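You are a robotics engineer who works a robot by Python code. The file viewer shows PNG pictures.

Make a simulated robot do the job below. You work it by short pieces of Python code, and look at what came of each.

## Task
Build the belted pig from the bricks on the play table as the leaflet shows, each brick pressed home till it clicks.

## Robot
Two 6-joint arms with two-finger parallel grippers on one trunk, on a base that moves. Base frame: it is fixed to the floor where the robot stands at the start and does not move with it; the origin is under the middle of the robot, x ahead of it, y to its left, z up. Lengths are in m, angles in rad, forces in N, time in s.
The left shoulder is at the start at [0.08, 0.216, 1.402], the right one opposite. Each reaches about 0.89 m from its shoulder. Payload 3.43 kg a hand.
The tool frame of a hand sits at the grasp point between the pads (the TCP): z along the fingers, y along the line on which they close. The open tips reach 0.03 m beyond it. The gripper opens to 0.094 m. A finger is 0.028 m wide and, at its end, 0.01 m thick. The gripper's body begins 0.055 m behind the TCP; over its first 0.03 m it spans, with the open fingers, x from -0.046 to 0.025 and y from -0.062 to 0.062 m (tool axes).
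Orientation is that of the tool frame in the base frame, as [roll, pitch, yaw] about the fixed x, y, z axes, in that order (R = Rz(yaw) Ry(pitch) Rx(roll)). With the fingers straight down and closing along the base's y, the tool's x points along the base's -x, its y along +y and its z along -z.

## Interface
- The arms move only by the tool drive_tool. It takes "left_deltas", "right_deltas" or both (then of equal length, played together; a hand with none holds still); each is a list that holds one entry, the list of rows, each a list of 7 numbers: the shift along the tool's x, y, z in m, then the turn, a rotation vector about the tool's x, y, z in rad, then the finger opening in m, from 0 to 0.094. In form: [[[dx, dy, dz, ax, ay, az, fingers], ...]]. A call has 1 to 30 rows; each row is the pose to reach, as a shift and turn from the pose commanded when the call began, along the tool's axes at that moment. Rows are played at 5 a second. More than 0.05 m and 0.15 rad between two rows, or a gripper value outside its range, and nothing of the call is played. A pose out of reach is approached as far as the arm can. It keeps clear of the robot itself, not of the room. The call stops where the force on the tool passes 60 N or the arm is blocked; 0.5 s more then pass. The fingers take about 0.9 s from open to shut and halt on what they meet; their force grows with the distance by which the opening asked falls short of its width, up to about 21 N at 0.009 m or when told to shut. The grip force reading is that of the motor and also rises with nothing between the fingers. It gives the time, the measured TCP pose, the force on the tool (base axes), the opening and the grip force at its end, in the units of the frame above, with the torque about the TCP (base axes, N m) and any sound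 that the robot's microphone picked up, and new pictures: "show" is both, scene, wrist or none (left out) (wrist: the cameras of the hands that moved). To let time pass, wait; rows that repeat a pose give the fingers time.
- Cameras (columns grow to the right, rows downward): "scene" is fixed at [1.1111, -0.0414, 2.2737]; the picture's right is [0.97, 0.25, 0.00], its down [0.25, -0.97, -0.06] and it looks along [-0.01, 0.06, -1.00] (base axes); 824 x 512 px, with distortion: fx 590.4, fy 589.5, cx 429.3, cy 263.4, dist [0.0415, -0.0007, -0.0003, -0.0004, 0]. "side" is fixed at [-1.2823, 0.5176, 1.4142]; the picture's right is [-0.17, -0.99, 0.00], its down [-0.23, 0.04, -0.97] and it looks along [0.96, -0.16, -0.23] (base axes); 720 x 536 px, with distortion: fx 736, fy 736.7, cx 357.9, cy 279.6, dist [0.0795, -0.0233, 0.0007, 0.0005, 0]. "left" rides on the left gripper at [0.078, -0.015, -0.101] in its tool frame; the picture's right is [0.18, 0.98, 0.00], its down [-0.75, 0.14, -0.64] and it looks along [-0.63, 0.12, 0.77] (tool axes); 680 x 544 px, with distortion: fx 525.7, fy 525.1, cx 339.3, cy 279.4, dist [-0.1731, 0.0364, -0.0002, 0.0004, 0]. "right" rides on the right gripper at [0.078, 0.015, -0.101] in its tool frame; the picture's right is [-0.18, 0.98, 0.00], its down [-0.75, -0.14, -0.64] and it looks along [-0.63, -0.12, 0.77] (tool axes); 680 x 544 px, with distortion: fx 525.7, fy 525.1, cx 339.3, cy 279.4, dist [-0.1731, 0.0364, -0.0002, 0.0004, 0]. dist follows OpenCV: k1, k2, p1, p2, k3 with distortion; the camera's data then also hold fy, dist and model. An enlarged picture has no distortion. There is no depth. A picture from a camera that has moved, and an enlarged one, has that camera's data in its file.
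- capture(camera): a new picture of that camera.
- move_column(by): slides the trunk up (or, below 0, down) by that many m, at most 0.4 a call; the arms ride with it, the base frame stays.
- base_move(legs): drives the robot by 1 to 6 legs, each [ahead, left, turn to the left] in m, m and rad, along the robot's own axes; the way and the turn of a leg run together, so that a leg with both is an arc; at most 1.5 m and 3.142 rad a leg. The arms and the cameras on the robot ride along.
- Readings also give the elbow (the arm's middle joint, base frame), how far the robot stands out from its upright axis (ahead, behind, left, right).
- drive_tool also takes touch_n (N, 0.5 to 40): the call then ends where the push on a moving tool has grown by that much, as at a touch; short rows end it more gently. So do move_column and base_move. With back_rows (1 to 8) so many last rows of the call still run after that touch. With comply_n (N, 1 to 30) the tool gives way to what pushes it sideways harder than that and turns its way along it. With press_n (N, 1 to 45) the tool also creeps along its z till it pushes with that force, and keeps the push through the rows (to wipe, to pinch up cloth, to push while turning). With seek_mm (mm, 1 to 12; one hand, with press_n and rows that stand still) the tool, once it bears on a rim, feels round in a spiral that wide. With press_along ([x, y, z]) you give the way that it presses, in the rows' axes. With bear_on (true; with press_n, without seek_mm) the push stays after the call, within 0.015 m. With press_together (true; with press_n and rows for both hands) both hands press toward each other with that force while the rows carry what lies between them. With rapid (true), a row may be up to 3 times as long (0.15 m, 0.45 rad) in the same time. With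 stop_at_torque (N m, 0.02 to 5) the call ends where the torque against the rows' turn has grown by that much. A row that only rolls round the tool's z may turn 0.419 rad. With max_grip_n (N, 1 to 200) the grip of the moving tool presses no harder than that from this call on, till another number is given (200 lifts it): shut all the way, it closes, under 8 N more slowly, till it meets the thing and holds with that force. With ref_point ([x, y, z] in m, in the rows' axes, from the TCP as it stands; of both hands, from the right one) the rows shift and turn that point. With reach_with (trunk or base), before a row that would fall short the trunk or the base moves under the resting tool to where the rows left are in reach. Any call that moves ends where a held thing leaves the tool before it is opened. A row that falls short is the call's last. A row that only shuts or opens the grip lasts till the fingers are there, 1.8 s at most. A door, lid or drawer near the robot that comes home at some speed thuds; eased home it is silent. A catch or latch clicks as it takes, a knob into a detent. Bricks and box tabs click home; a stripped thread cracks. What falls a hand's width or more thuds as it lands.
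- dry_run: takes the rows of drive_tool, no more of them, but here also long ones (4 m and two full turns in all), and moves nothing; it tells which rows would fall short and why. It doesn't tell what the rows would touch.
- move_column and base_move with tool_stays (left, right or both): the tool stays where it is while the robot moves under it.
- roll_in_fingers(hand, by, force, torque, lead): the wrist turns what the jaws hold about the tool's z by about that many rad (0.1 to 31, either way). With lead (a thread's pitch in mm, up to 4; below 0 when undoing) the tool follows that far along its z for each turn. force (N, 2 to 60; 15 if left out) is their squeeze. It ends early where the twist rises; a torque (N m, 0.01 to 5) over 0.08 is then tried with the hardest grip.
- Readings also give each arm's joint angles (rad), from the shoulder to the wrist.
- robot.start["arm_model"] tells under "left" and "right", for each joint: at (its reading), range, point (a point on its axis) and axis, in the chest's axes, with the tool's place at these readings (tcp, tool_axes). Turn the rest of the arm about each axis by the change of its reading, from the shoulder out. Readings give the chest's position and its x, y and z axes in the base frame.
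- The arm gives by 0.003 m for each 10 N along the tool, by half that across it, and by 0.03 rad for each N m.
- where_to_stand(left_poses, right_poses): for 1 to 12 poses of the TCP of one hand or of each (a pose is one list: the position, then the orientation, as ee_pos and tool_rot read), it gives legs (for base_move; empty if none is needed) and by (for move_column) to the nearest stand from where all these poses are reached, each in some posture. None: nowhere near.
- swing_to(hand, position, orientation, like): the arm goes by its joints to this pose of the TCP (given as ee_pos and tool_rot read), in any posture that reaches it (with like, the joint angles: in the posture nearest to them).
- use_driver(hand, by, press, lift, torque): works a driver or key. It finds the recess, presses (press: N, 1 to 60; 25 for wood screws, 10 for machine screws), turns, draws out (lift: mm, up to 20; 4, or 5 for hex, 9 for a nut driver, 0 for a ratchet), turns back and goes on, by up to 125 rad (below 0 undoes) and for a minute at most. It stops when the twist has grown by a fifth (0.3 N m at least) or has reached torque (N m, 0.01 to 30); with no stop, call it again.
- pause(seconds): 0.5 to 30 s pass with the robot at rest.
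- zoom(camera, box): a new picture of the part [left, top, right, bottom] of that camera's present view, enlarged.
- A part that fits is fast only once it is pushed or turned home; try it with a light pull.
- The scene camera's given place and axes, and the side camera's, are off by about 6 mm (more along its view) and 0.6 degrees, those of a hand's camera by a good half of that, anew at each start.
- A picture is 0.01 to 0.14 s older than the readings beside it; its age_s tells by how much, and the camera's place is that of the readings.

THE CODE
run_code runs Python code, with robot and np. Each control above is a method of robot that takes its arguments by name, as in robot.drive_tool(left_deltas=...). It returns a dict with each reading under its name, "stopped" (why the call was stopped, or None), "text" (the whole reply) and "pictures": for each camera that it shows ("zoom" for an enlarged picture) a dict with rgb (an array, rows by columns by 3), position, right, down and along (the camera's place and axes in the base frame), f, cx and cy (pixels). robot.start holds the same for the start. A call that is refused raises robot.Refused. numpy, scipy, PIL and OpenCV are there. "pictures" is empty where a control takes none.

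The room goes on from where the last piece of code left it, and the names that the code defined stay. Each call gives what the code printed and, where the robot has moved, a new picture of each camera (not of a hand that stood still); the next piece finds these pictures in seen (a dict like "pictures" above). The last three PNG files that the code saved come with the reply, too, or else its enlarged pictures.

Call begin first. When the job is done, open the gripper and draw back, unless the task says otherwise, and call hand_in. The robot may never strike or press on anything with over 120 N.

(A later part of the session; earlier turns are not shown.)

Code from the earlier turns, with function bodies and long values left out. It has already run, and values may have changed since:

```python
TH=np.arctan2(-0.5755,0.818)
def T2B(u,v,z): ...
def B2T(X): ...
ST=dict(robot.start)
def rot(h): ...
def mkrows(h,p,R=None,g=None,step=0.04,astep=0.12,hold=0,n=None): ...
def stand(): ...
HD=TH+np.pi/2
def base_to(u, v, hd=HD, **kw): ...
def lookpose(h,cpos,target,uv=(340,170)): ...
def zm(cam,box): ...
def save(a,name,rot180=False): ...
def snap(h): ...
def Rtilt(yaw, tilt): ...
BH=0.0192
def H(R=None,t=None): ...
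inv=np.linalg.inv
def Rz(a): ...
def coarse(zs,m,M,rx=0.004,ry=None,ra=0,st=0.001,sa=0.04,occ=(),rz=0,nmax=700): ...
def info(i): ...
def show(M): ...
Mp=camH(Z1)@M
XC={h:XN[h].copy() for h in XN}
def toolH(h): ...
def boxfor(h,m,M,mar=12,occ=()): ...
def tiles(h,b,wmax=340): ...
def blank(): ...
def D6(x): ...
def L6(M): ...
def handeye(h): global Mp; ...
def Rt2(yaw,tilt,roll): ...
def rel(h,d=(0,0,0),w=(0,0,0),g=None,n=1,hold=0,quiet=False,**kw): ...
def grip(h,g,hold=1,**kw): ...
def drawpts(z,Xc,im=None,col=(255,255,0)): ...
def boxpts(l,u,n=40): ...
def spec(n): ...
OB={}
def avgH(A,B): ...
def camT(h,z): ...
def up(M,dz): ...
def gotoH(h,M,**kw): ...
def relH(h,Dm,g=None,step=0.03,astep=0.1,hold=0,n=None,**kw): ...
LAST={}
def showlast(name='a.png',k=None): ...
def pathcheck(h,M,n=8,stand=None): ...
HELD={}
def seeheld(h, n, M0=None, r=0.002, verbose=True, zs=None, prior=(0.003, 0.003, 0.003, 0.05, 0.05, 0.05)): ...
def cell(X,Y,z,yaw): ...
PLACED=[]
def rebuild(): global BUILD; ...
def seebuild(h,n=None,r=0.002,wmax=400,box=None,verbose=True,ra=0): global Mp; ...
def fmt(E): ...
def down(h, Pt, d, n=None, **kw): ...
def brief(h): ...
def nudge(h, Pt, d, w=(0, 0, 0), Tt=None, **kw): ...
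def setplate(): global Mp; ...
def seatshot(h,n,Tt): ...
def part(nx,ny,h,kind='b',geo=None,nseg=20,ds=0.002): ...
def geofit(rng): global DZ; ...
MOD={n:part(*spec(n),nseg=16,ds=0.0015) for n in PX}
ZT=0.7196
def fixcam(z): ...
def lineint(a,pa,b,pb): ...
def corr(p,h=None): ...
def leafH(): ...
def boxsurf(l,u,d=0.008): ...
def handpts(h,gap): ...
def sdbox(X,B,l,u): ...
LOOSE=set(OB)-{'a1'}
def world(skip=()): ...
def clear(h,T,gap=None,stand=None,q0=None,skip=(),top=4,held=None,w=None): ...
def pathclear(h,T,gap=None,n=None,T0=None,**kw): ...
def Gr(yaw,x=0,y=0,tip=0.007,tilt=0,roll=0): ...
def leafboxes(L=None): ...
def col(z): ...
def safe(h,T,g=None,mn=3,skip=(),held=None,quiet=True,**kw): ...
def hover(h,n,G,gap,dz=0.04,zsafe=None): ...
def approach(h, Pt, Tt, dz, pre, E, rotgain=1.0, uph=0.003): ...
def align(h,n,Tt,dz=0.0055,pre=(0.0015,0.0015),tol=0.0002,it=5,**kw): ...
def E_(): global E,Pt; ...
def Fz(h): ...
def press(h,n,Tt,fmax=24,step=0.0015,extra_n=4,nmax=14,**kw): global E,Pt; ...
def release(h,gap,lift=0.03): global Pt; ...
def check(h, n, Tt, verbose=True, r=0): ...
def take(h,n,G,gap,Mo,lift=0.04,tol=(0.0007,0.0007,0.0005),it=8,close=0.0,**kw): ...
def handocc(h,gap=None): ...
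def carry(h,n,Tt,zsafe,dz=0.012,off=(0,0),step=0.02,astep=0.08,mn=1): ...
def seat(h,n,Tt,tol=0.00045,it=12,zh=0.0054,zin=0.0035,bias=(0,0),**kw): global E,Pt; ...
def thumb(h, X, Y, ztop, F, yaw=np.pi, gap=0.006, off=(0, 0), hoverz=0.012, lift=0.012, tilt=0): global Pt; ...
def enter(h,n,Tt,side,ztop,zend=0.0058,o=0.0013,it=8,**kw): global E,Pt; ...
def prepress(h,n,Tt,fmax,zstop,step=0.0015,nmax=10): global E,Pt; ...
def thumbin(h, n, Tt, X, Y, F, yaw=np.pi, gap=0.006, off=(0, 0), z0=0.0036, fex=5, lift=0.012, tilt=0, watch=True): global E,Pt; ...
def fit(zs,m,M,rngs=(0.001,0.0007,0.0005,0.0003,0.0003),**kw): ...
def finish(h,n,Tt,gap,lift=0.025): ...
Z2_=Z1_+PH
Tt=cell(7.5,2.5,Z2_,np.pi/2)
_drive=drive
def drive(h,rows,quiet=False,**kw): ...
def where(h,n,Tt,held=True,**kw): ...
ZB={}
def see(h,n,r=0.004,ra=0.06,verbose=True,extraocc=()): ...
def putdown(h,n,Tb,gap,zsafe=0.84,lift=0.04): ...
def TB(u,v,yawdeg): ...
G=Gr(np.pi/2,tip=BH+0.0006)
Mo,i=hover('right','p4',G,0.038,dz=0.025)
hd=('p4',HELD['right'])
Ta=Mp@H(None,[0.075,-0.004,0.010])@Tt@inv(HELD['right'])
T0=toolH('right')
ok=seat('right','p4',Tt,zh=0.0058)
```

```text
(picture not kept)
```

```python
release('right',0.034,lift=0.012)
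def check(h,n,Tt,verbose=True,z0=0.0):
    HELD[h]=inv(toolH(h))@Mp@up(Tt,z0)
    Pt,i,zs=seebuild(h,n,verbose=False);setplate();M=inv(XC[h])@Pt;occ=handocc(h)+[(M@B,l,u) for B,l,u in BUILD['boxes']]
    z2=tiles(h,boxfor(h,MOD[n],M@up(Tt,z0),20,occ),330);rnd=MOD[n]['size'][3]=='r';best=None
    for z in sorted({0.0,z0,z0/2}):
        Mb,j=fit(z2,MOD[n],M@up(Tt,z),occ=occ,dof=(0,1,2,3,4) if rnd else range(6),rngs=(0.0015,0.001,0.001,0.0007,0.0005,0.0003,0.0003),prior=(.003,.003,.003,.05,.05,.05))
        if best is None or j['inl']>best[1]['inl']:best=(Mb,j)
    Mb,j=best;A=inv(M)@Mb;E=H(A[:3,:3]@Tt[:3,:3].T,A[:3,3]-Tt[:3,3])
    LAST.update(zs=z2,items=[(MOD[n],Mb)],occ=occ)
    if verbose:print('check',n,fmt(E),info(j),'| plate',show(Mp),i['inl'])
    return Pt,E
Pt,E=check('right','p4',Tt,z0=0.0034)
if np.abs(E[:2,3]).max()<0.0005: 
    c=thumbin('right','p4',Tt,7.5,2.5,30);print('click',c)
    grip('right',0.06,quiet=True);Pt,E=check('right','p4',Tt)
    if c: PLACED.append(('p4',Tt.copy()));rebuild()
blank()
```

```text
check p4 d(mm)[ 0.07 -0.3   3.46] rot(deg)[-0.6  -0.16  0.11] {'n': 412, 'inl': 0.84, 'rms': 0.083} | plate T[-361.4   102.98  719.6 ] rpy[0.   0.   0.92] 0.87
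right T[-329.2   87.6  808.4] F[0.2 0.1 1.8] M[ 0.03 -0.03 -0.05] gap 0.0059 gf 0.2 | stopped in row 5 (right hand): touch
   F 3.3 tip over seated stud top 3.46 xy [0.7 0.6]
   F 7.9 tip over seated stud top 3.26 xy [0.7 0.6]
   F 12.7 tip over seated stud top 3.06 xy [0.7 0.6]
   F 17.1 tip over seated stud top 2.78 xy [0.7 0.6]
right T[-328.1   87.9  805.9] F[ 0.9 -2.3 16.4] M[-0.12 -0.01  0.01] gap 0.0057 gf 0.0 | heard: click
   F 16.4 tip over seated stud top 0.15 xy [0.6 0.6]
   F 19.3 tip over seated stud top 0.09 xy [0.6 0.6]
   F 24.3 tip over seated stud top -0.01 xy [0.7 0.5]
click True
check p4 d(mm)[-0.12 -0.11 -0.26] rot(deg)[-0.55 -0.16  0.07] {'n': 481, 'inl': 0.89, 'rms': 0.066} | plate T[-361.28  101.56  719.6 ] rpy[0.   0.   0.88] 0.87
at 538 s; pictures: scene, right, side, z.png
```

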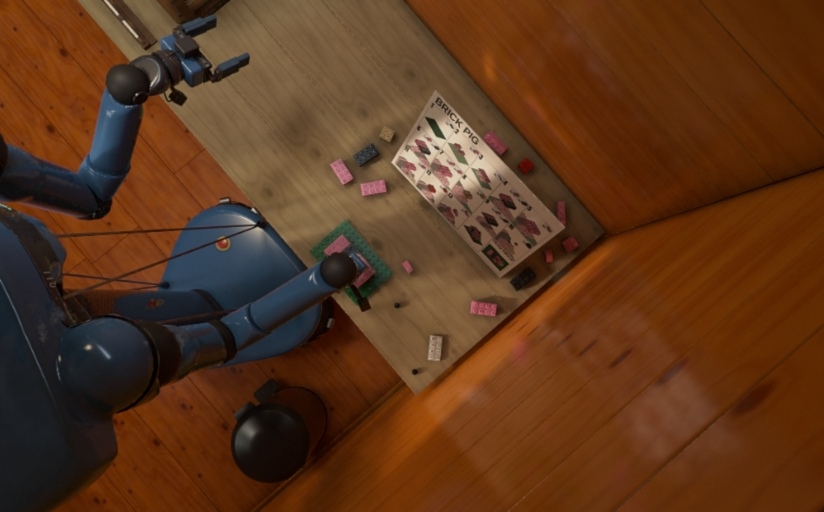

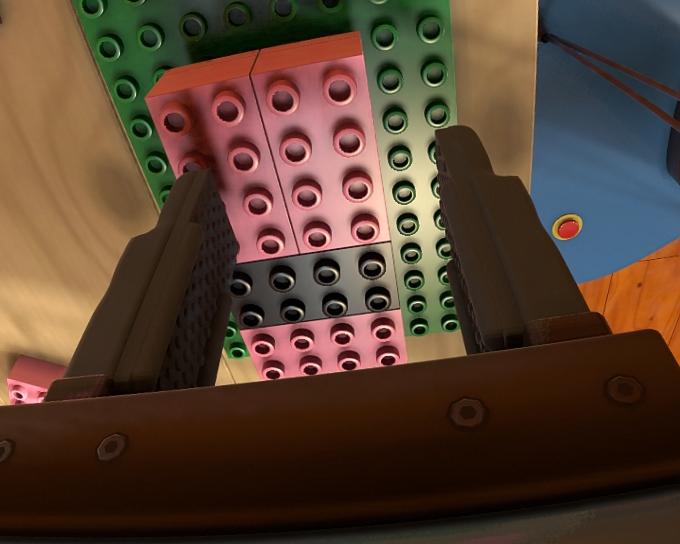

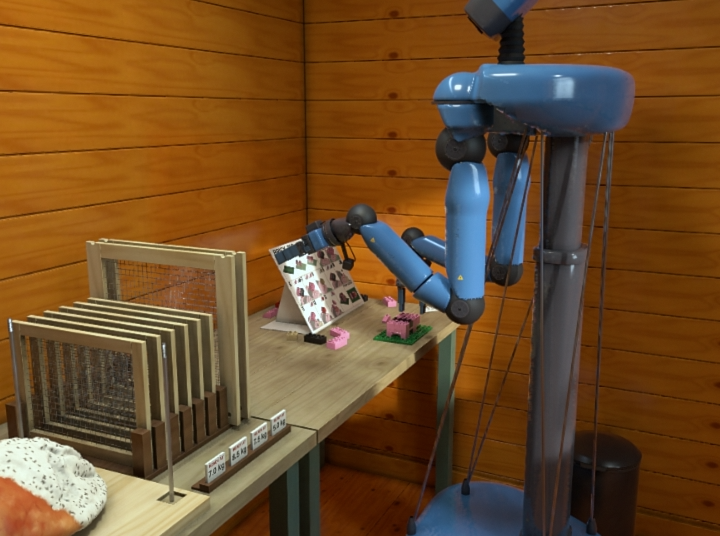

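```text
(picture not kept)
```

```python
safe('right',up(toolH('right'),0.03),g=0.08,mn=-5)
base_to(-0.60,-0.25,stand()[2]);col(1.35)
def brickX(n,X,z,G,side=None,zs=0.86,yaw=np.pi,gap=0.08,relgap=0.078,fmax=30):
    global Tt
    Mo,i=hover('right',n,G,gap,zsafe=zs);assert i['inl']>0.6
    take('right',n,G,gap,Mo,tol=(0.0008,0.0008,0.001),max_grip_n=200)
    Tt=cell(X,3.5,z,yaw);return put(n,Tt,side,zs,relgap,fmax)
def put(n,Tt,side,zs,relgap,fmax=30,step=0.0025,ztop=BH):
    if side is None: carry('right',n,Tt,zs);ok=True
    else:
        carry('right',n,Tt,zs,dz=ztop+0.007,off=np.array(side)*0.002);ok=enter('right',n,Tt,side,ztop,zend=0.0065);print('beside',ok)
    if ok: ok=seat('right',n,Tt);print('in',ok)
    if ok:
        c=press('right',n,Tt,fmax=fmax,step=step);print('click',c)
        if c: finish('right',n,Tt,relgap);return True
    return False
Z3_=Z2_+BH
brickX('p2',2.5,Z3_,Gr(0,tip=0.006),gap=0.076);blank()
```

```text
stand [-0.5991 -0.2449  0.962   1.3293] None 
column 1.3474 None 
see p2 T[-559.15  238.57  719.44] rpy[ 0.    0.   82.31] {'n': 504, 'inl': 0.84, 'rms': 0.056}
clear 0.0 [(6.3, 'finger', 'table'), (9.1, 'finger', 'p3'), (36.8, 'finger', 'k2')]
  grasp err d(mm)[ 0.2   0.16 -0.68] rot(deg)[ 0.54 -0.01 -0.29] 0.84 1
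right T[-560.4  237.8  755.8] F[0.1 0.  0.7] M[0.04 0.01 0.01] gap 0.0624 gf 20.7 | 
held p2 tip in part [ 0.41 -0.27  6.12] tool z in part [1.04 0.07] look yaw -0.32 {'n': 462, 'inl': 0.89, 'rms': 0.063}
  err d(mm)[ 1.82 -2.1  11.55] rot(deg)[ 0.07 -0.15  0.17] | plate T[-361.76  102.96  719.25] rpy[0.03 0.09 0.86] 0.73 | held 0.9
  err d(mm)[-0.68  0.39  8.23] rot(deg)[ 0.08 -0.19  0.15] | plate T[-361.89  102.59  719.64] rpy[-0.06  0.08  0.84] 0.89 | held None
  err d(mm)[-0.59  0.37  4.91] rot(deg)[ 0.09 -0.17  0.14] | plate T[-361.66  102.12  719.54] rpy[-0.04  0.09  0.9 ] 0.9 | held None
  err d(mm)[-0.59  0.34  4.36] rot(deg)[ 0.08 -0.16  0.15] | plate T[-361.96  101.55  719.66] rpy[-0.02  0.1   0.93] 0.88 | held None
  err d(mm)[ 0.17 -0.23  5.07] rot(deg)[ 0.09 -0.18  0.14] | plate T[-361.27  102.3   719.2 ] rpy[-0.04  0.13  0.89] 0.89 | held None
right T[-408.8  101.6  812. ] F[-0.  -0.9  0.6] M[0.01 0.04 0.01] gap 0.0624 gf 20.8 | stopped in row 5 (right hand): touch
  err d(mm)[ 0.68 -0.32  3.92] rot(deg)[-0.   -0.12  0.17] | plate T[-361.8   102.66  720.09] rpy[0.01 0.13 0.9 ] 0.89 | held 0.9
  err d(mm)[ 0.69 -0.25  5.68] rot(deg)[ 0.06 -0.16  0.17] | plate T[-361.15  102.65  719.22] rpy[-0.03  0.1   0.93] 0.88 | held None
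  err d(mm)[-0.13  0.54  6.4 ] rot(deg)[ 0.06 -0.15  0.17] | plate T[-362.27  102.09  720.29] rpy[-0.05  0.16  0.92] 0.88 | held None
  err d(mm)[-0.08  0.55  6.37] rot(deg)[ 0.06 -0.15  0.17] | plate T[-362.22  102.11  720.28] rpy[-0.05  0.16  0.91] 0.88 | held None
  err d(mm)[-0.78 -0.16  4.97] rot(deg)[ 0.07 -0.16  0.17] | plate T[-361.17  102.09  719.28] rpy[-0.    0.08  0.89] 0.89 | held None
  err d(mm)[ 0.73 -0.04  5.7 ] rot(deg)[ 0.05 -0.14  0.16] | plate T[-361.97  102.48  719.36] rpy[-0.03  0.08  0.89] 0.87 | held None
  err d(mm)[-0.07 -0.64  5.45] rot(deg)[ 0.08 -0.15  0.17] | plate T[-361.92  102.9   719.99] rpy[-0.04  0.06  0.87] 0.9 | held None
  err d(mm)[0.61 0.21 5.1 ] rot(deg)[ 0.06 -0.16  0.16] | plate T[-360.84  102.7   720.33] rpy[-0.04  0.08  0.86] 0.9 | held None
in False
at 569 s; pictures: scene, right, left, side, z.png
```

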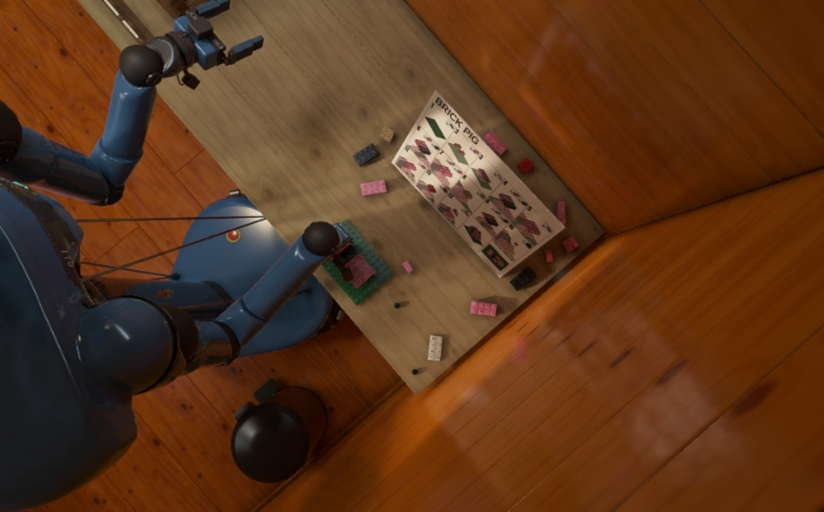

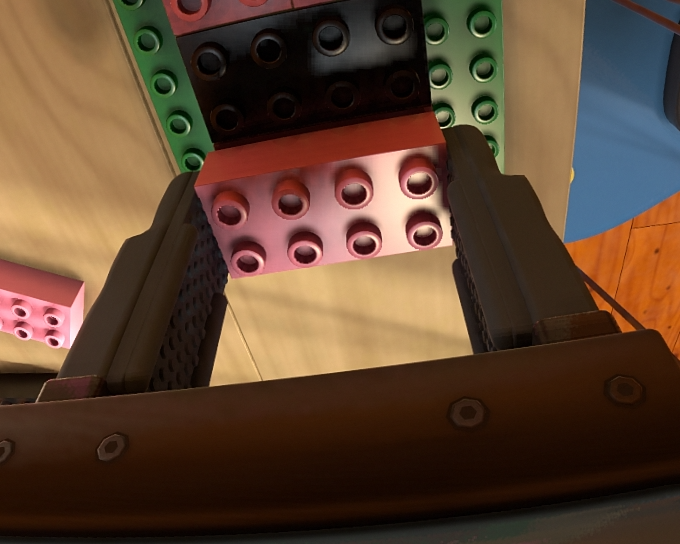

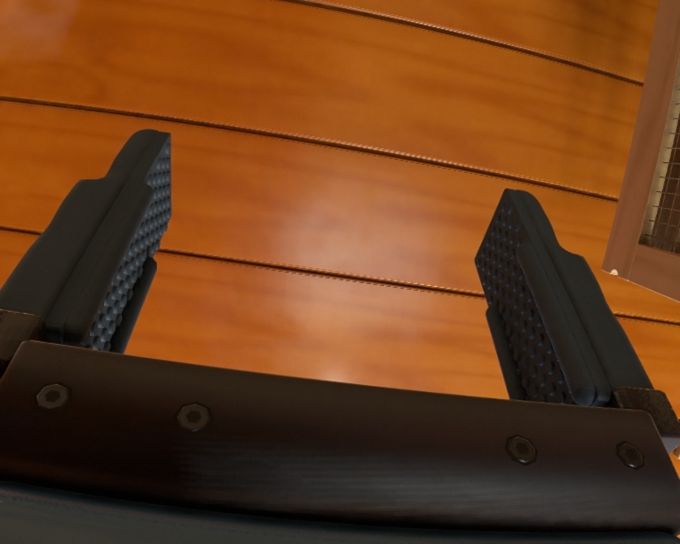

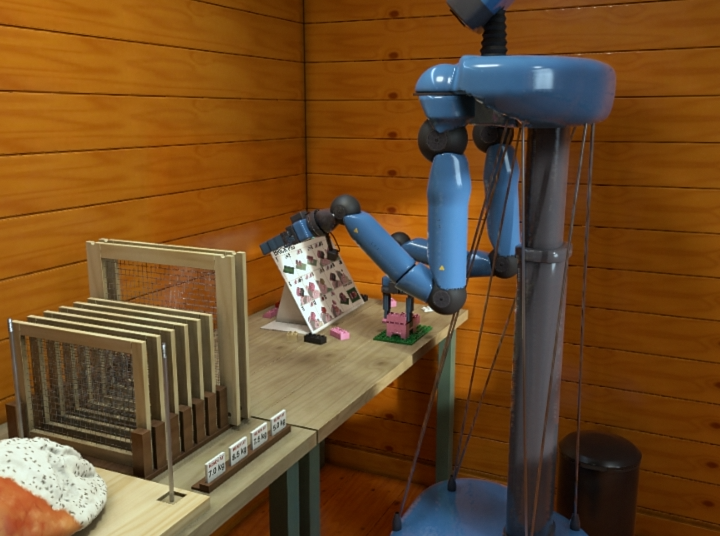

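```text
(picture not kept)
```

```python
def seat(h,n,Tt,tol=0.00065,it=26,zh=0.0054,zin=0.0035,bias=(0,0),zc=0.0041,cen=0.00027,**kw):
    global Pt,E
    kw.setdefault('verbose',False)
    Pt,E=where(h,n,Tt,**kw);setplate();bias=np.array(bias);touched=False;slides=0;log=[];res=False
    for k in range(it):
        x=L6(E);lat=np.abs(x[:2]-bias).max();log.append(('T' if touched else '')+str(np.round(x[:3]*1e3,1).tolist()))
        if (x[2]<zin and lat<0.0005) or (touched and x[2]<zc and lat<cen and abs(x[5])<0.005): res=True;break
        w=-x[3:].copy();w[:2]=np.where(np.abs(w[:2])<0.008,0,w[:2]*0.7);w[2]=0 if abs(w[2])<0.004 else w[2]*0.7
        if lat<tol and abs(x[5])<0.008 and x[2]<0.0075 and not touched:
            r=down(h,Pt,x[2]-0.002,touch_n=2,quiet=True);touched=True;slides=0
        elif touched and lat<0.0012 and slides<4:
            f=Fz(h);nudge(h,Pt,np.r_[-0.7*(x[:2]-bias),-0.0003 if f<1.5 else (0.0003 if f>3 else 0)],quiet=True);slides+=1
        else:
            g=1.0 if lat>0.002 else 0.6
            dz=zh-x[2] if (x[2]>zh+0.001 or x[2]<zh-0.0008) else 0
            if x[2]>0.009 and lat>0.001: dz=0.0075-x[2]
            nudge(h,Pt,np.r_[-g*(x[:2]-bias),dz],w,quiet=True);touched=False
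        Pt,E=where(h,n,Tt,held=touched,r=0.001,**kw)
    print('seat',res,' '.join(log[-8:]),fmt(E));return res
def press(h,n,Tt,fmax=24,step=0.0015,extra_n=4,nmax=14,**kw):
    global Pt,E
    clicked=False;f0=None;log=[]
    for k in range(nmax):
        r=down(h,Pt,step if Fz(h)<fmax-7 else min(step,0.0015),n=3,quiet=True)
        Pt,E=where(h,n,Tt,r=0.001,verbose=False,**kw);log.append(f"{Fz(h):.0f}N/{E[2,3]*1e3:.1f}")
        if 'click' in r['text'] and not clicked: clicked=True;f0=Fz(h)
        elif clicked and Fz(h)>f0+extra_n*0.5: break
        if Fz(h)>fmax: break
    print('press',' '.join(log),fmt(E));return clicked
ok=seat('right','p2',Tt)
if ok:
    c=press('right','p2',Tt,fmax=30,step=0.0025);print('click',c)
    if c: finish('right','p2',Tt,0.078)
blank()
```

```text
right T[-408.9   99.4  810.6] F[-0.2 -0.2  0.4] M[ 0.04 -0.01 -0.02] gap 0.0624 gf 21.7 | stopped in row 4 (right hand): touch
seat True [0.6, 0.2, 5.1] T[0.0, 0.0, 3.4] d(mm)[0.01 0.01 3.37] rot(deg)[ 0.11 -0.17  0.01]
right T[-410.5  102.7  806.9] F[ 2.6 -2.  24.6] M[-0.14 -0.11  0.01] gap 0.0624 gf 20.8 | heard: click
press 5N/3.2 11N/3.0 18N/2.8 20N/2.6 20N/0.2 25N/-0.1 28N/-0.1 d(mm)[ 0.    0.01 -0.08] rot(deg)[ 0.13 -0.45  0.02]
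click True
check p2 d(mm)[-0.02  0.04 -0.19] rot(deg)[ 0.3  -0.32 -0.07] {'n': 504, 'inl': 0.88, 'rms': 0.065} | plate T[-361.66  102.54  719.6 ] rpy[0.   0.   0.84] 0.73
at 582 s; pictures: scene, right, side, z.png
```

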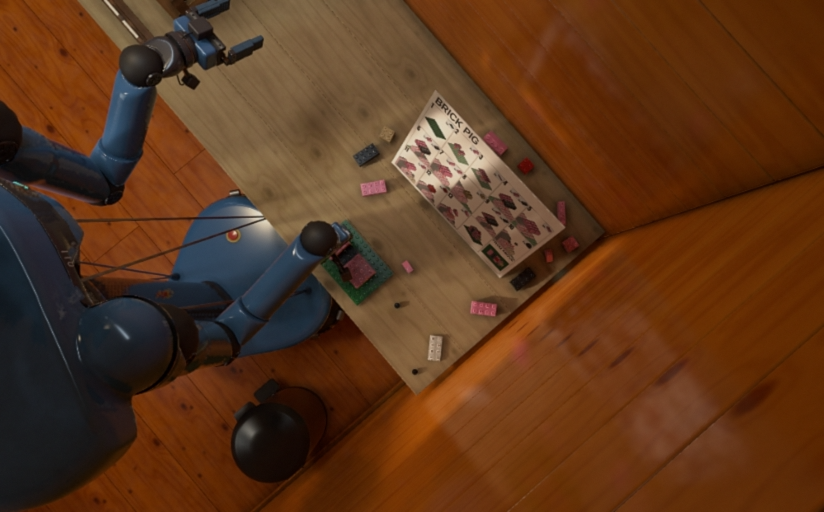

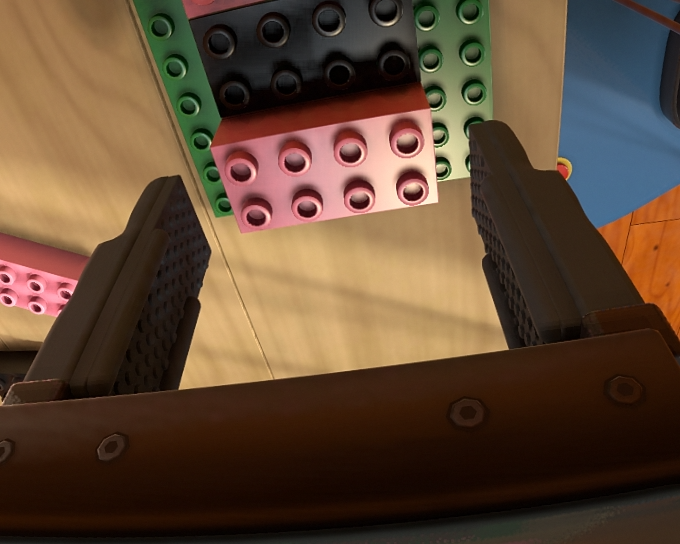

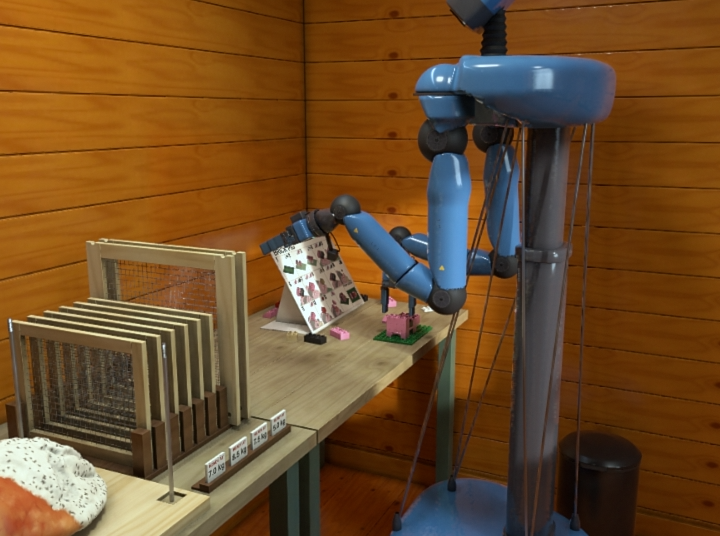

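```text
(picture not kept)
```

```python
print(brickX('k2',4.5,Z3_,Gr(0,x=-0.001,tip=0.006),side=(1,0),gap=0.076,zs=0.855));blank()
```

```text
see k2 T[-553.77  316.53  719.44] rpy[  0.     0.   173.57] {'n': 503, 'inl': 0.8, 'rms': 0.075}
clear 0.0 [(5.9, 'finger', 'tan'), (6.3, 'finger', 'table'), (33.4, 'body', 'leaflet')]
  grasp err d(mm)[-0.66 -0.07 -0.47] rot(deg)[-0.24 -0.28 -0.1 ] 0.82 1
right T[-551.5  316.4  755.9] F[ 0.  -0.2  0.2] M[ 0.03 -0.02 -0.01] gap 0.0628 gf 20.6 | 
held k2 tip in part [-1.47 -0.32  5.52] tool z in part [-0.19 -0.33] look yaw -0.14 {'n': 460, 'inl': 0.87, 'rms': 0.063}
  err d(mm)[ 1.85  0.11 26.65] rot(deg)[ 0.05 -0.75 -0.19] | plate T[-360.95  101.82  719.63] rpy[0.03 0.03 0.88] 0.73 | held 0.76
  err d(mm)[ 1.26 -1.06 21.54] rot(deg)[ 0.2   0.22 -0.19] | plate T[-361.77  102.64  719.6 ] rpy[0.08 0.09 0.89] 0.76 | held None
  err d(mm)[ 1.14  0.49 22.26] rot(deg)[ 0.2   0.17 -0.19] | plate T[-361.95  102.86  720.12] rpy[0.03 0.12 0.91] 0.76 | held None
beside True
right T[-375.6  103.5  811. ] F[ 0.8 -0.3  1.2] M[-0.04 -0.01  0.02] gap 0.0628 gf 20.9 | stopped in row 3 (right hand): touch
right T[-374.5  102.4  810.3] F[ 0.5 -0.3  0.6] M[ 0.03 -0.03  0.03] gap 0.0628 gf 20.8 | stopped in row 5 (right hand): touch
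seat True [-0.1, 0.5, 4.9] T[-0.1, 0.4, 4.0] T[-0.2, 1.0, 4.7] T[-0.2, -0.3, 4.4] T[-0.1, -0.3, 4.4] T[-0.1, -0.3, 4.4] [-0.2, -0.2, 5.2] T[0.1, -0.0, 3.4] d(mm)[ 0.11 -0.02  3.44] rot(deg)[ 0.3   0.16 -0.07]
in True
right T[-375.9  102.2  806.1] F[-0.7 -4.9 27.1] M[-0.31 -0.05  0.02] gap 0.0628 gf 21.4 | heard: click
press 5N/3.3 10N/3.1 15N/2.9 17N/1.0 22N/0.9 27N/-0.1 30N/-0.2 d(mm)[ 0.02  0.03 -0.19] rot(deg)[ 0.14 -0.38 -0.09]
click True
check k2 d(mm)[-0.06  0.06 -0.38] rot(deg)[ 0.2  -0.32 -0.1 ] {'n': 504, 'inl': 0.76, 'rms': 0.072} | plate T[-360.53  102.08  719.6 ] rpy[0.   0.   0.62] 0.79
True
at 620 s; pictures: scene, right, side, z.png
```

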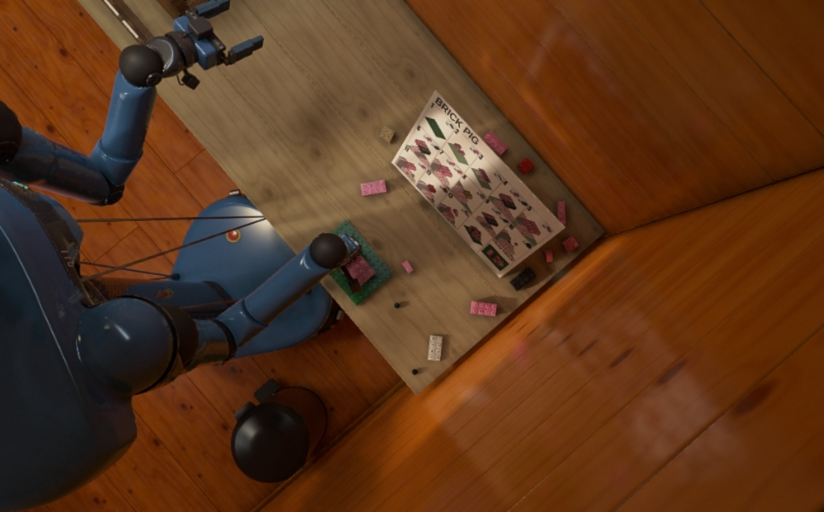

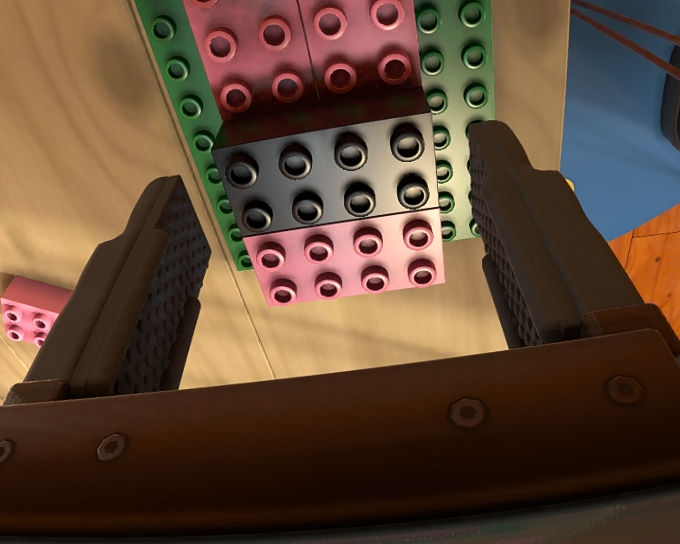

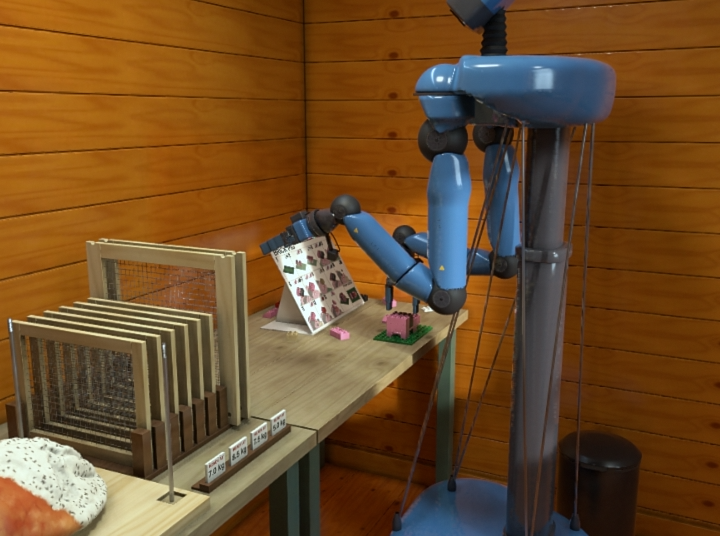

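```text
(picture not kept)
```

```python
G=Gr(0,tip=0.009,tilt=0.35)
print(clear('right',OB['tan']@G,0.05,skip=['tan']))
Mo,i=hover('right','tan',G,0.05,zsafe=0.86);assert i['inl']>0.6
take('right','tan',G,0.05,Mo,tol=(0.001,0.001,0.001))
putdown('right','tan',TB(-0.55,0.07,90),0.05,zsafe=0.80)
G=Gr(-np.pi/2,tip=0.009,tilt=0.35)
print(clear('right',OB['p6']@G,0.05,skip=['p6']));blank()
```

```text
(np.float64(1.7862232977897214e-12), array([-0.2779,  0.4836,  0.    ,  0.901 ,  0.0435, -1.0373, -0.1244]), [(-2.1, 'body', 'leaflet'), (4.3, 'finger', 'table'), (28.0, 'finger', 'leaffoot'), (52.5, 'body', 'leafstand')])
see tan T[-558.22  393.86  720.32] rpy[  0.     0.   112.09] {'n': 285, 'inl': 0.81, 'rms': 0.063}
clear 0.0 [(-1.4, 'body', 'leaflet'), (4.5, 'finger', 'table'), (28.2, 'finger', 'leaffoot')]
Traceback (most recent call last):
  File "code71", line 5, in <module>
    take('right','tan',G,0.05,Mo,tol=(0.001,0.001,0.001))
    ~~~~^^^^^^^^^^^^^^^^^^^^^^^^^^^^^^^^^^^^^^^^^^^^^^^^^
  File "code47", line 5, in take
    assert e<0.0015 and w[0][0]>-0.5
           ^^^^^^^^^^^^^^^^^^^^^^^^^
AssertionError
at 624 s; pictures: scene, right, side, 1663_zoom.png
```

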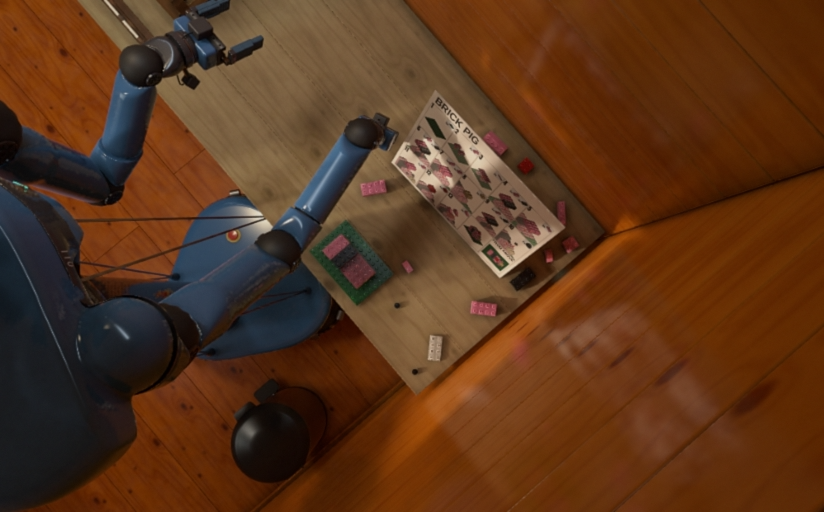

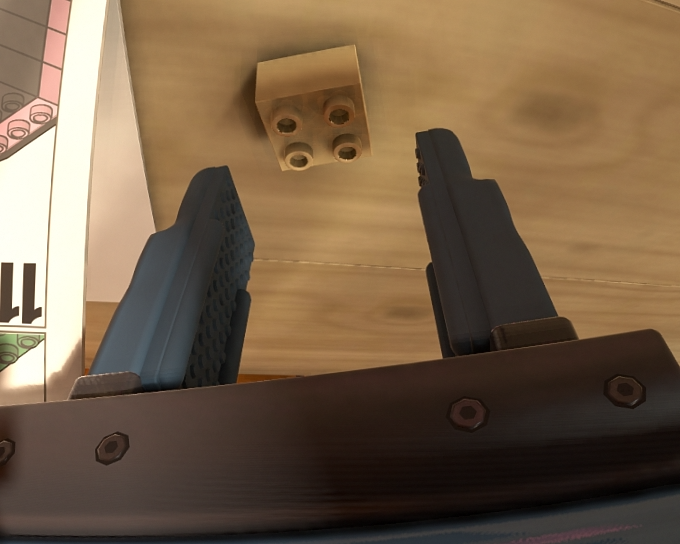

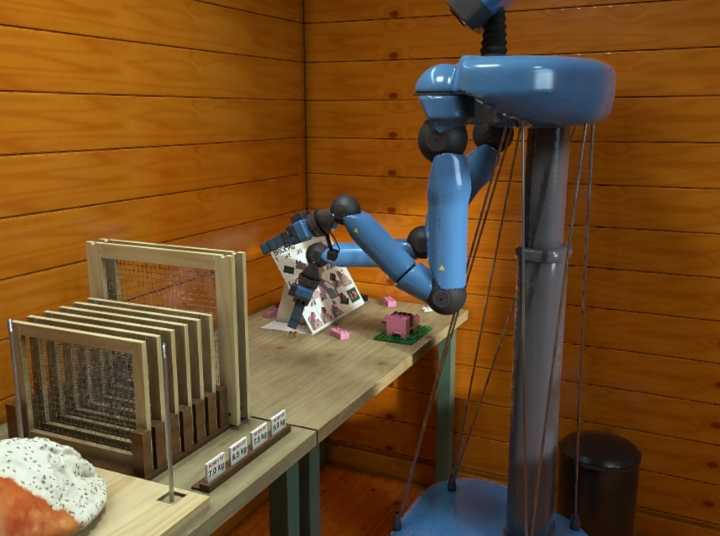

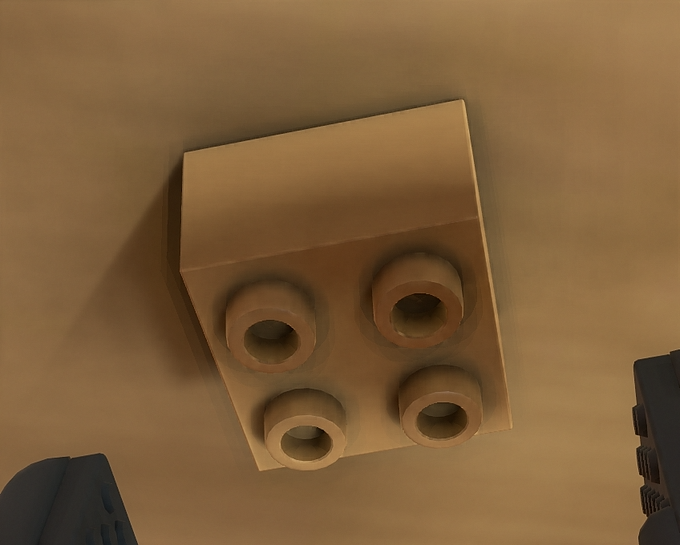

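```python
for yaw,tilt,tip in[(0,0.6,0.0105),(0,0.7,0.0115),(-np.pi/2,0.35,0.009)]:
    G=Gr(yaw,tip=tip,tilt=tilt);print(yaw,tilt,clear('right',OB['tan']@G,0.05,skip=['tan']))
G=Gr(0,tip=0.0115,tilt=0.7)
Mo,i=hover('right','tan',G,0.05,dz=0.035);assert i['inl']>0.6
take('right','tan',G,0.05,Mo,tol=(0.001,0.001,0.001))
putdown('right','tan',TB(-0.55,0.14,100),0.05,zsafe=0.80)
G=Gr(-np.pi/2,tip=0.009,tilt=0.35)
print(clear('right',OB['p6']@G,0.05,skip=['p6']));blank()
```

```text
0 0.6 (np.float64(1.3539751835289657e-10), array([-0.2705,  0.3169,  0.    ,  1.0838,  0.0863, -0.8056, -0.1506]), [(2.8, 'finger', 'table'), (5.1, 'body', 'leaflet'), (24.3, 'finger', 'leaffoot'), (32.8, 'cam', 'p3')])
0 0.7 (np.float64(2.220416966570492e-08), array([-0.2658,  0.2673,  0.    ,  1.1128,  0.1168, -0.6869, -0.1781]), [(2.7, 'finger', 'table'), (5.8, 'finger', 'leaflet'), (19.5, 'cam', 'p3'), (23.1, 'finger', 'leaffoot')])
-1.5707963267948966 0.35 (np.float64(0.018228870765945007), array([-0.4286,  0.864 ,  0.    ,  0.2179, -0.3845, -1.0715,  1.7931]), [(4.5, 'finger', 'table'), (34.8, 'finger', 'leaflet'), (43.0, 'finger', 'leaffoot'), (82.4, 'finger', 'p3')])
see tan T[-557.84  393.45  719.65] rpy[  0.     0.   112.17] {'n': 287, 'inl': 0.83, 'rms': 0.07}
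clear 0.0 [(2.7, 'finger', 'table'), (5.5, 'finger', 'leaflet'), (19.4, 'cam', 'p3')]
  grasp err d(mm)[ 0.06 -0.07  0.72] rot(deg)[-0.17  0.02 -0.1 ] 0.86 0
right T[-550.8  375.   754.3] F[ 0.1 -0.3  0.6] M[0.02 0.01 0.03] gap 0.031 gf 21.1 | 
held tan tip in part [ 0.64 -0.58 12.39] tool z in part [36.96 -0.68] look yaw -0.21 {'n': 222, 'inl': 0.87, 'rms': 0.065}
right T[-545.3  118.7  756.1] F[0.6 0.8 0.8] M[0.   0.05 0.01] gap 0.031 gf 20.6 | stopped in row 6 (right hand): touch
(np.float64(1.4754388499619797e-08), array([ 0.6184,  0.4095,  0.    ,  1.0236, -0.0829, -1.0923,  0.2413]), [(4.3, 'finger', 'table'), (14.9, 'body', 'wallR'), (56.1, 'finger', 'leaflet'), (59.2, 'finger', 'leaffoot')])
at 638 s; pictures: scene, right, side, z.png
```

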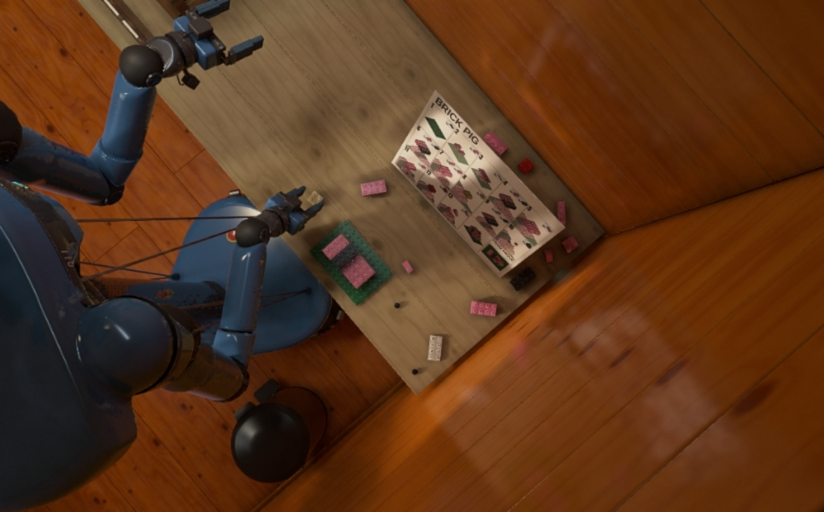

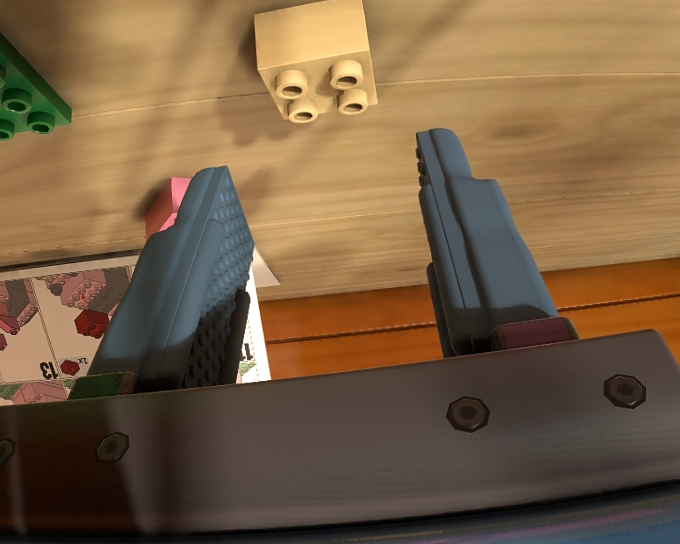

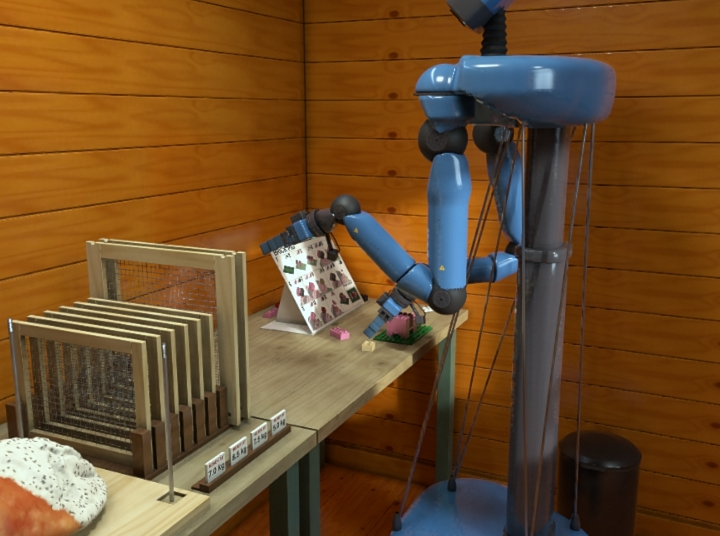

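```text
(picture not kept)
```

```python
safe('right',H(Rtilt(HD,0.2),T2B(-0.53,0.13,0.875)),quiet=False)
G=Gr(-np.pi/2,tip=0.0095,tilt=0.45)
safe('right',H((OB['p6']@G)[:3,:3],T2B(-0.2,0.2,0.89)),quiet=False)
Mo,i=hover('right','p6',G,0.05);assert i['inl']>0.6
take('right','p6',G,0.05,Mo,tol=(0.001,0.001,0.001))
putdown('right','p6',TB(-0.155,0.055,115),0.05,zsafe=0.80);blank()
```

```text
clear [(37.3, 'finger', 'tan'), (60.3, 'finger', 'table'), (70.9, 'finger', 'plate')]
right T[-531.9  130.7  874.4] F[-1.  -0.1 -0.5] M[-0.02  0.02  0.01] gap 0.0497 gf 0.0 | 
clear [(52.1, 'finger', 'pigstuds-p2'), (54.6, 'finger', 'pigstuds-k2'), (56.0, 'finger', 'pig-p2')]
right T[-200.   197.2  889.4] F[-0.  -0.1  0.2] M[-0.02 -0.   -0.06] gap 0.0497 gf 0.0 | 
see p6 T[-42.68 287.38 720.28] rpy[  0.     0.   132.38] {'n': 455, 'inl': 0.89, 'rms': 0.06}
clear 0.0 [(3.7, 'finger', 'table'), (20.7, 'body', 'wallR'), (56.2, 'finger', 'leaflet')]
  grasp err d(mm)[0.49 0.31 0.04] rot(deg)[ 0.09 -0.12 -0.09] 0.92 0
right T[-52.5 276.9 756.2] F[0.1 0.1 0.1] M[ 0.06 -0.07 -0.01] gap 0.0309 gf 21.5 | 
held p6 tip in part [-0.37 -0.45  9.74] tool z in part [  0.01 -24.93] look yaw -89.98 {'n': 394, 'inl': 0.9, 'rms': 0.064}
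right T[-150.3   83.1  796.7] F[0.3 0.2 0.4] M[ 0.03 -0.   -0.02] gap 0.0309 gf 21.1 | right hand out of reach, approached as far as the arm can: row 8 (row 8: the arm would meet the robot's body; short by 0.008 m and 0.017 rad)
right T[-150.1   83.5  796.3] F[ 0.5 -0.2 -0.2] M[0.04 0.   0.  ] gap 0.0309 gf 20.9 | right hand out of reach, approached as far as the arm can: row 1 (row 1: the arm would meet the robot's body; short by 0.017 m and 0.017 rad)
at 657 s; pictures: scene, right, side, z.png
```

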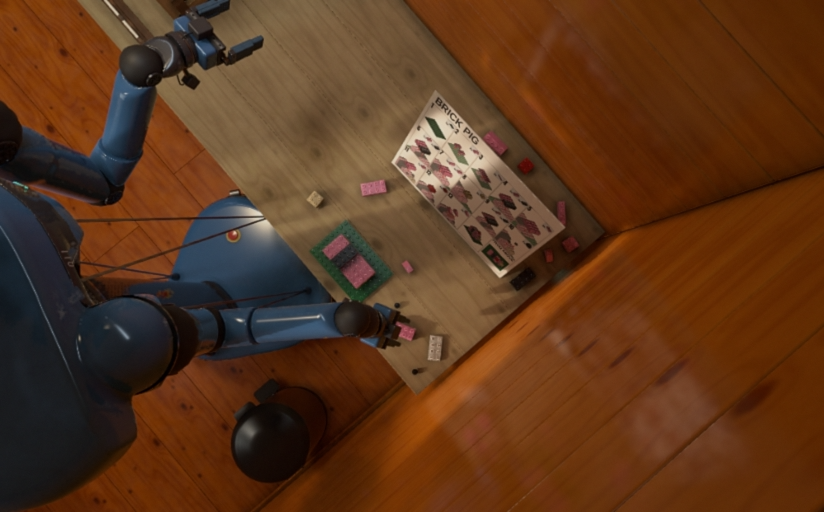

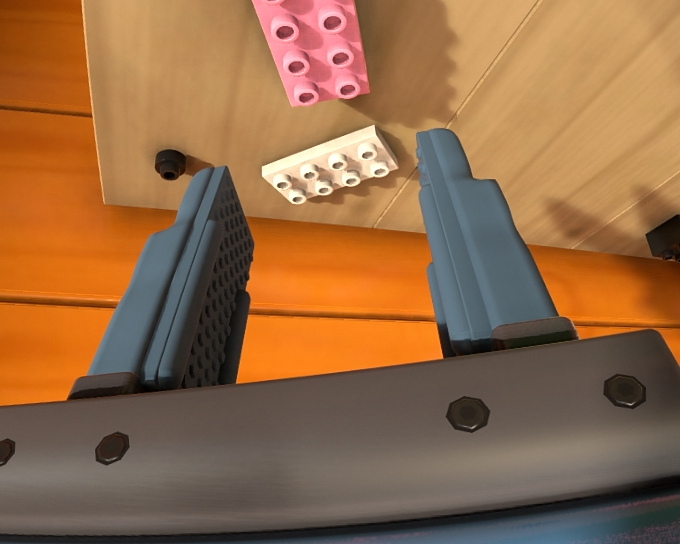

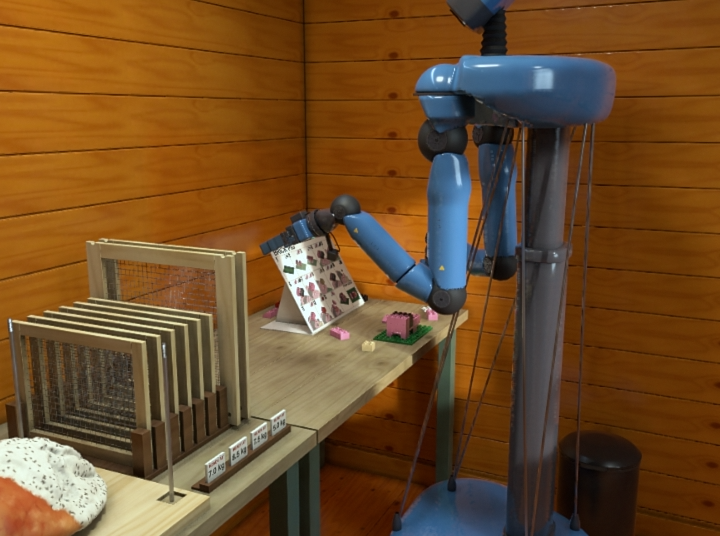

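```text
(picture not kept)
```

```python
def drive(h,rows,quiet=False,**kw):
    r=_drive(h,rows,quiet=quiet,**kw)
    if r['stopped'] and ('left the tool' in r['stopped'] or 'blocked' in r['stopped'] or '60' in r['stopped']): raise RuntimeError(r['stopped'])
    if 'out of reach' in r['text']: raise RuntimeError('fell short')
    return r
def dryok(h,T):
    t=robot.dry_run(**{h+'_deltas':[mkrows(h,T[:3,3],T[:3,:3],step=0.05,astep=0.15)[:30]]})['text'];return 'every row is in reach' in t,t
def safe(h,T,g=None,mn=3,skip=(),held=None,quiet=True,**kw):
    gap=max(ST[h+'_finger_gap'],g or 0)
    e,w,q=pathclear(h,T,gap,skip=skip,held=held)
    if e>0.0015 or w[0][0]<mn: raise RuntimeError(f'unsafe {e} {w} {q}')
    ok,t=dryok(h,T)
    if not ok: raise RuntimeError(t)
    if not quiet: print('clear',w)
    return gotoH(h,T,g=g,quiet=quiet,**kw)
def putdown(h,n,Tb,gap,zsafe=0.84,lift=0.04):
    hd=(n,HELD[h]);Tg=up(Tb,0.004)@inv(HELD[h]);T0=toolH(h)
    if T0[2,3]<zsafe-0.005: safe(h,up(T0,zsafe-T0[2,3]),mn=-5,step=0.025)
    safe(h,up(Tg,max(0,zsafe-Tg[2,3])),held=hd,mn=5,step=0.03,astep=0.1);safe(h,Tg,held=hd,mn=1,hold=1,step=0.02)
    r=rel(h,rot(h).T@[0,0,-0.010],n=12,touch_n=2,quiet=True);assert r['stopped'],'no touch'
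    Ob=toolH(h)@HELD[h];OB[n]=H(Rz(np.arctan2(Ob[1,0],Ob[0,0])),[Ob[0,3],Ob[1,3],ZT]);ZB.pop(n,None);LOOSE.add(n)
    grip(h,gap,hold=1,quiet=True);rel(h,rot(h).T@[0,0,lift],n=3,hold=1,quiet=True)
print(show(OB['p6']))
Mo,i=see('right','p6',r=0.006,ra=0.12);showlast()
```

```text
T[-139.23   88.89  719.6 ] rpy[  0.     0.   117.34]
see p6 T[-137.39   88.36  720.1 ] rpy[  0.     0.   117.98] {'n': 330, 'inl': 0.91, 'rms': 0.058}
at 657 s; pictures: a.png
```

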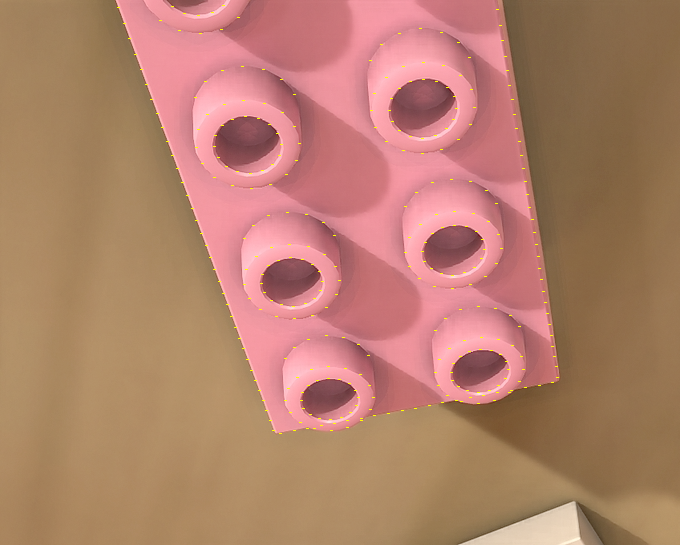

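```python
safe('right',H(Rtilt(HD-0.3,0.3),T2B(-0.17,0.18,0.88)))
p,R=lookpose('left',T2B(-0.88,0.30,0.98),T2B(-0.5,0.47,0.79),(340,175));print(B2T(p))
print(pathclear('left',H(R,p)));safe('left',H(R,p),hold=1)
PLa=corr(snap('left'),'left');ZLa=zm('left',[140,0,560,340]);ZLa['C']=camT('left',ZLa)
save(ZLa['rgb'],'a.png');zf=zm('scene',[90,0,260,105]);save(zf['rgb'],'b.png')
```

```text
[-0.7687  0.3496  0.9456]
(np.float64(0.0), [(151.8, 'wrist', 'frames'), (187.6, 'finger', 'table'), (252.8, 'finger', 'wallB')], array([ 0.1324,  0.3703,  0.    ,  1.5868,  0.6216, -1.7213, -1.3013]))
at 662 s; pictures: scene, right, left, side, a.png, b.png
```

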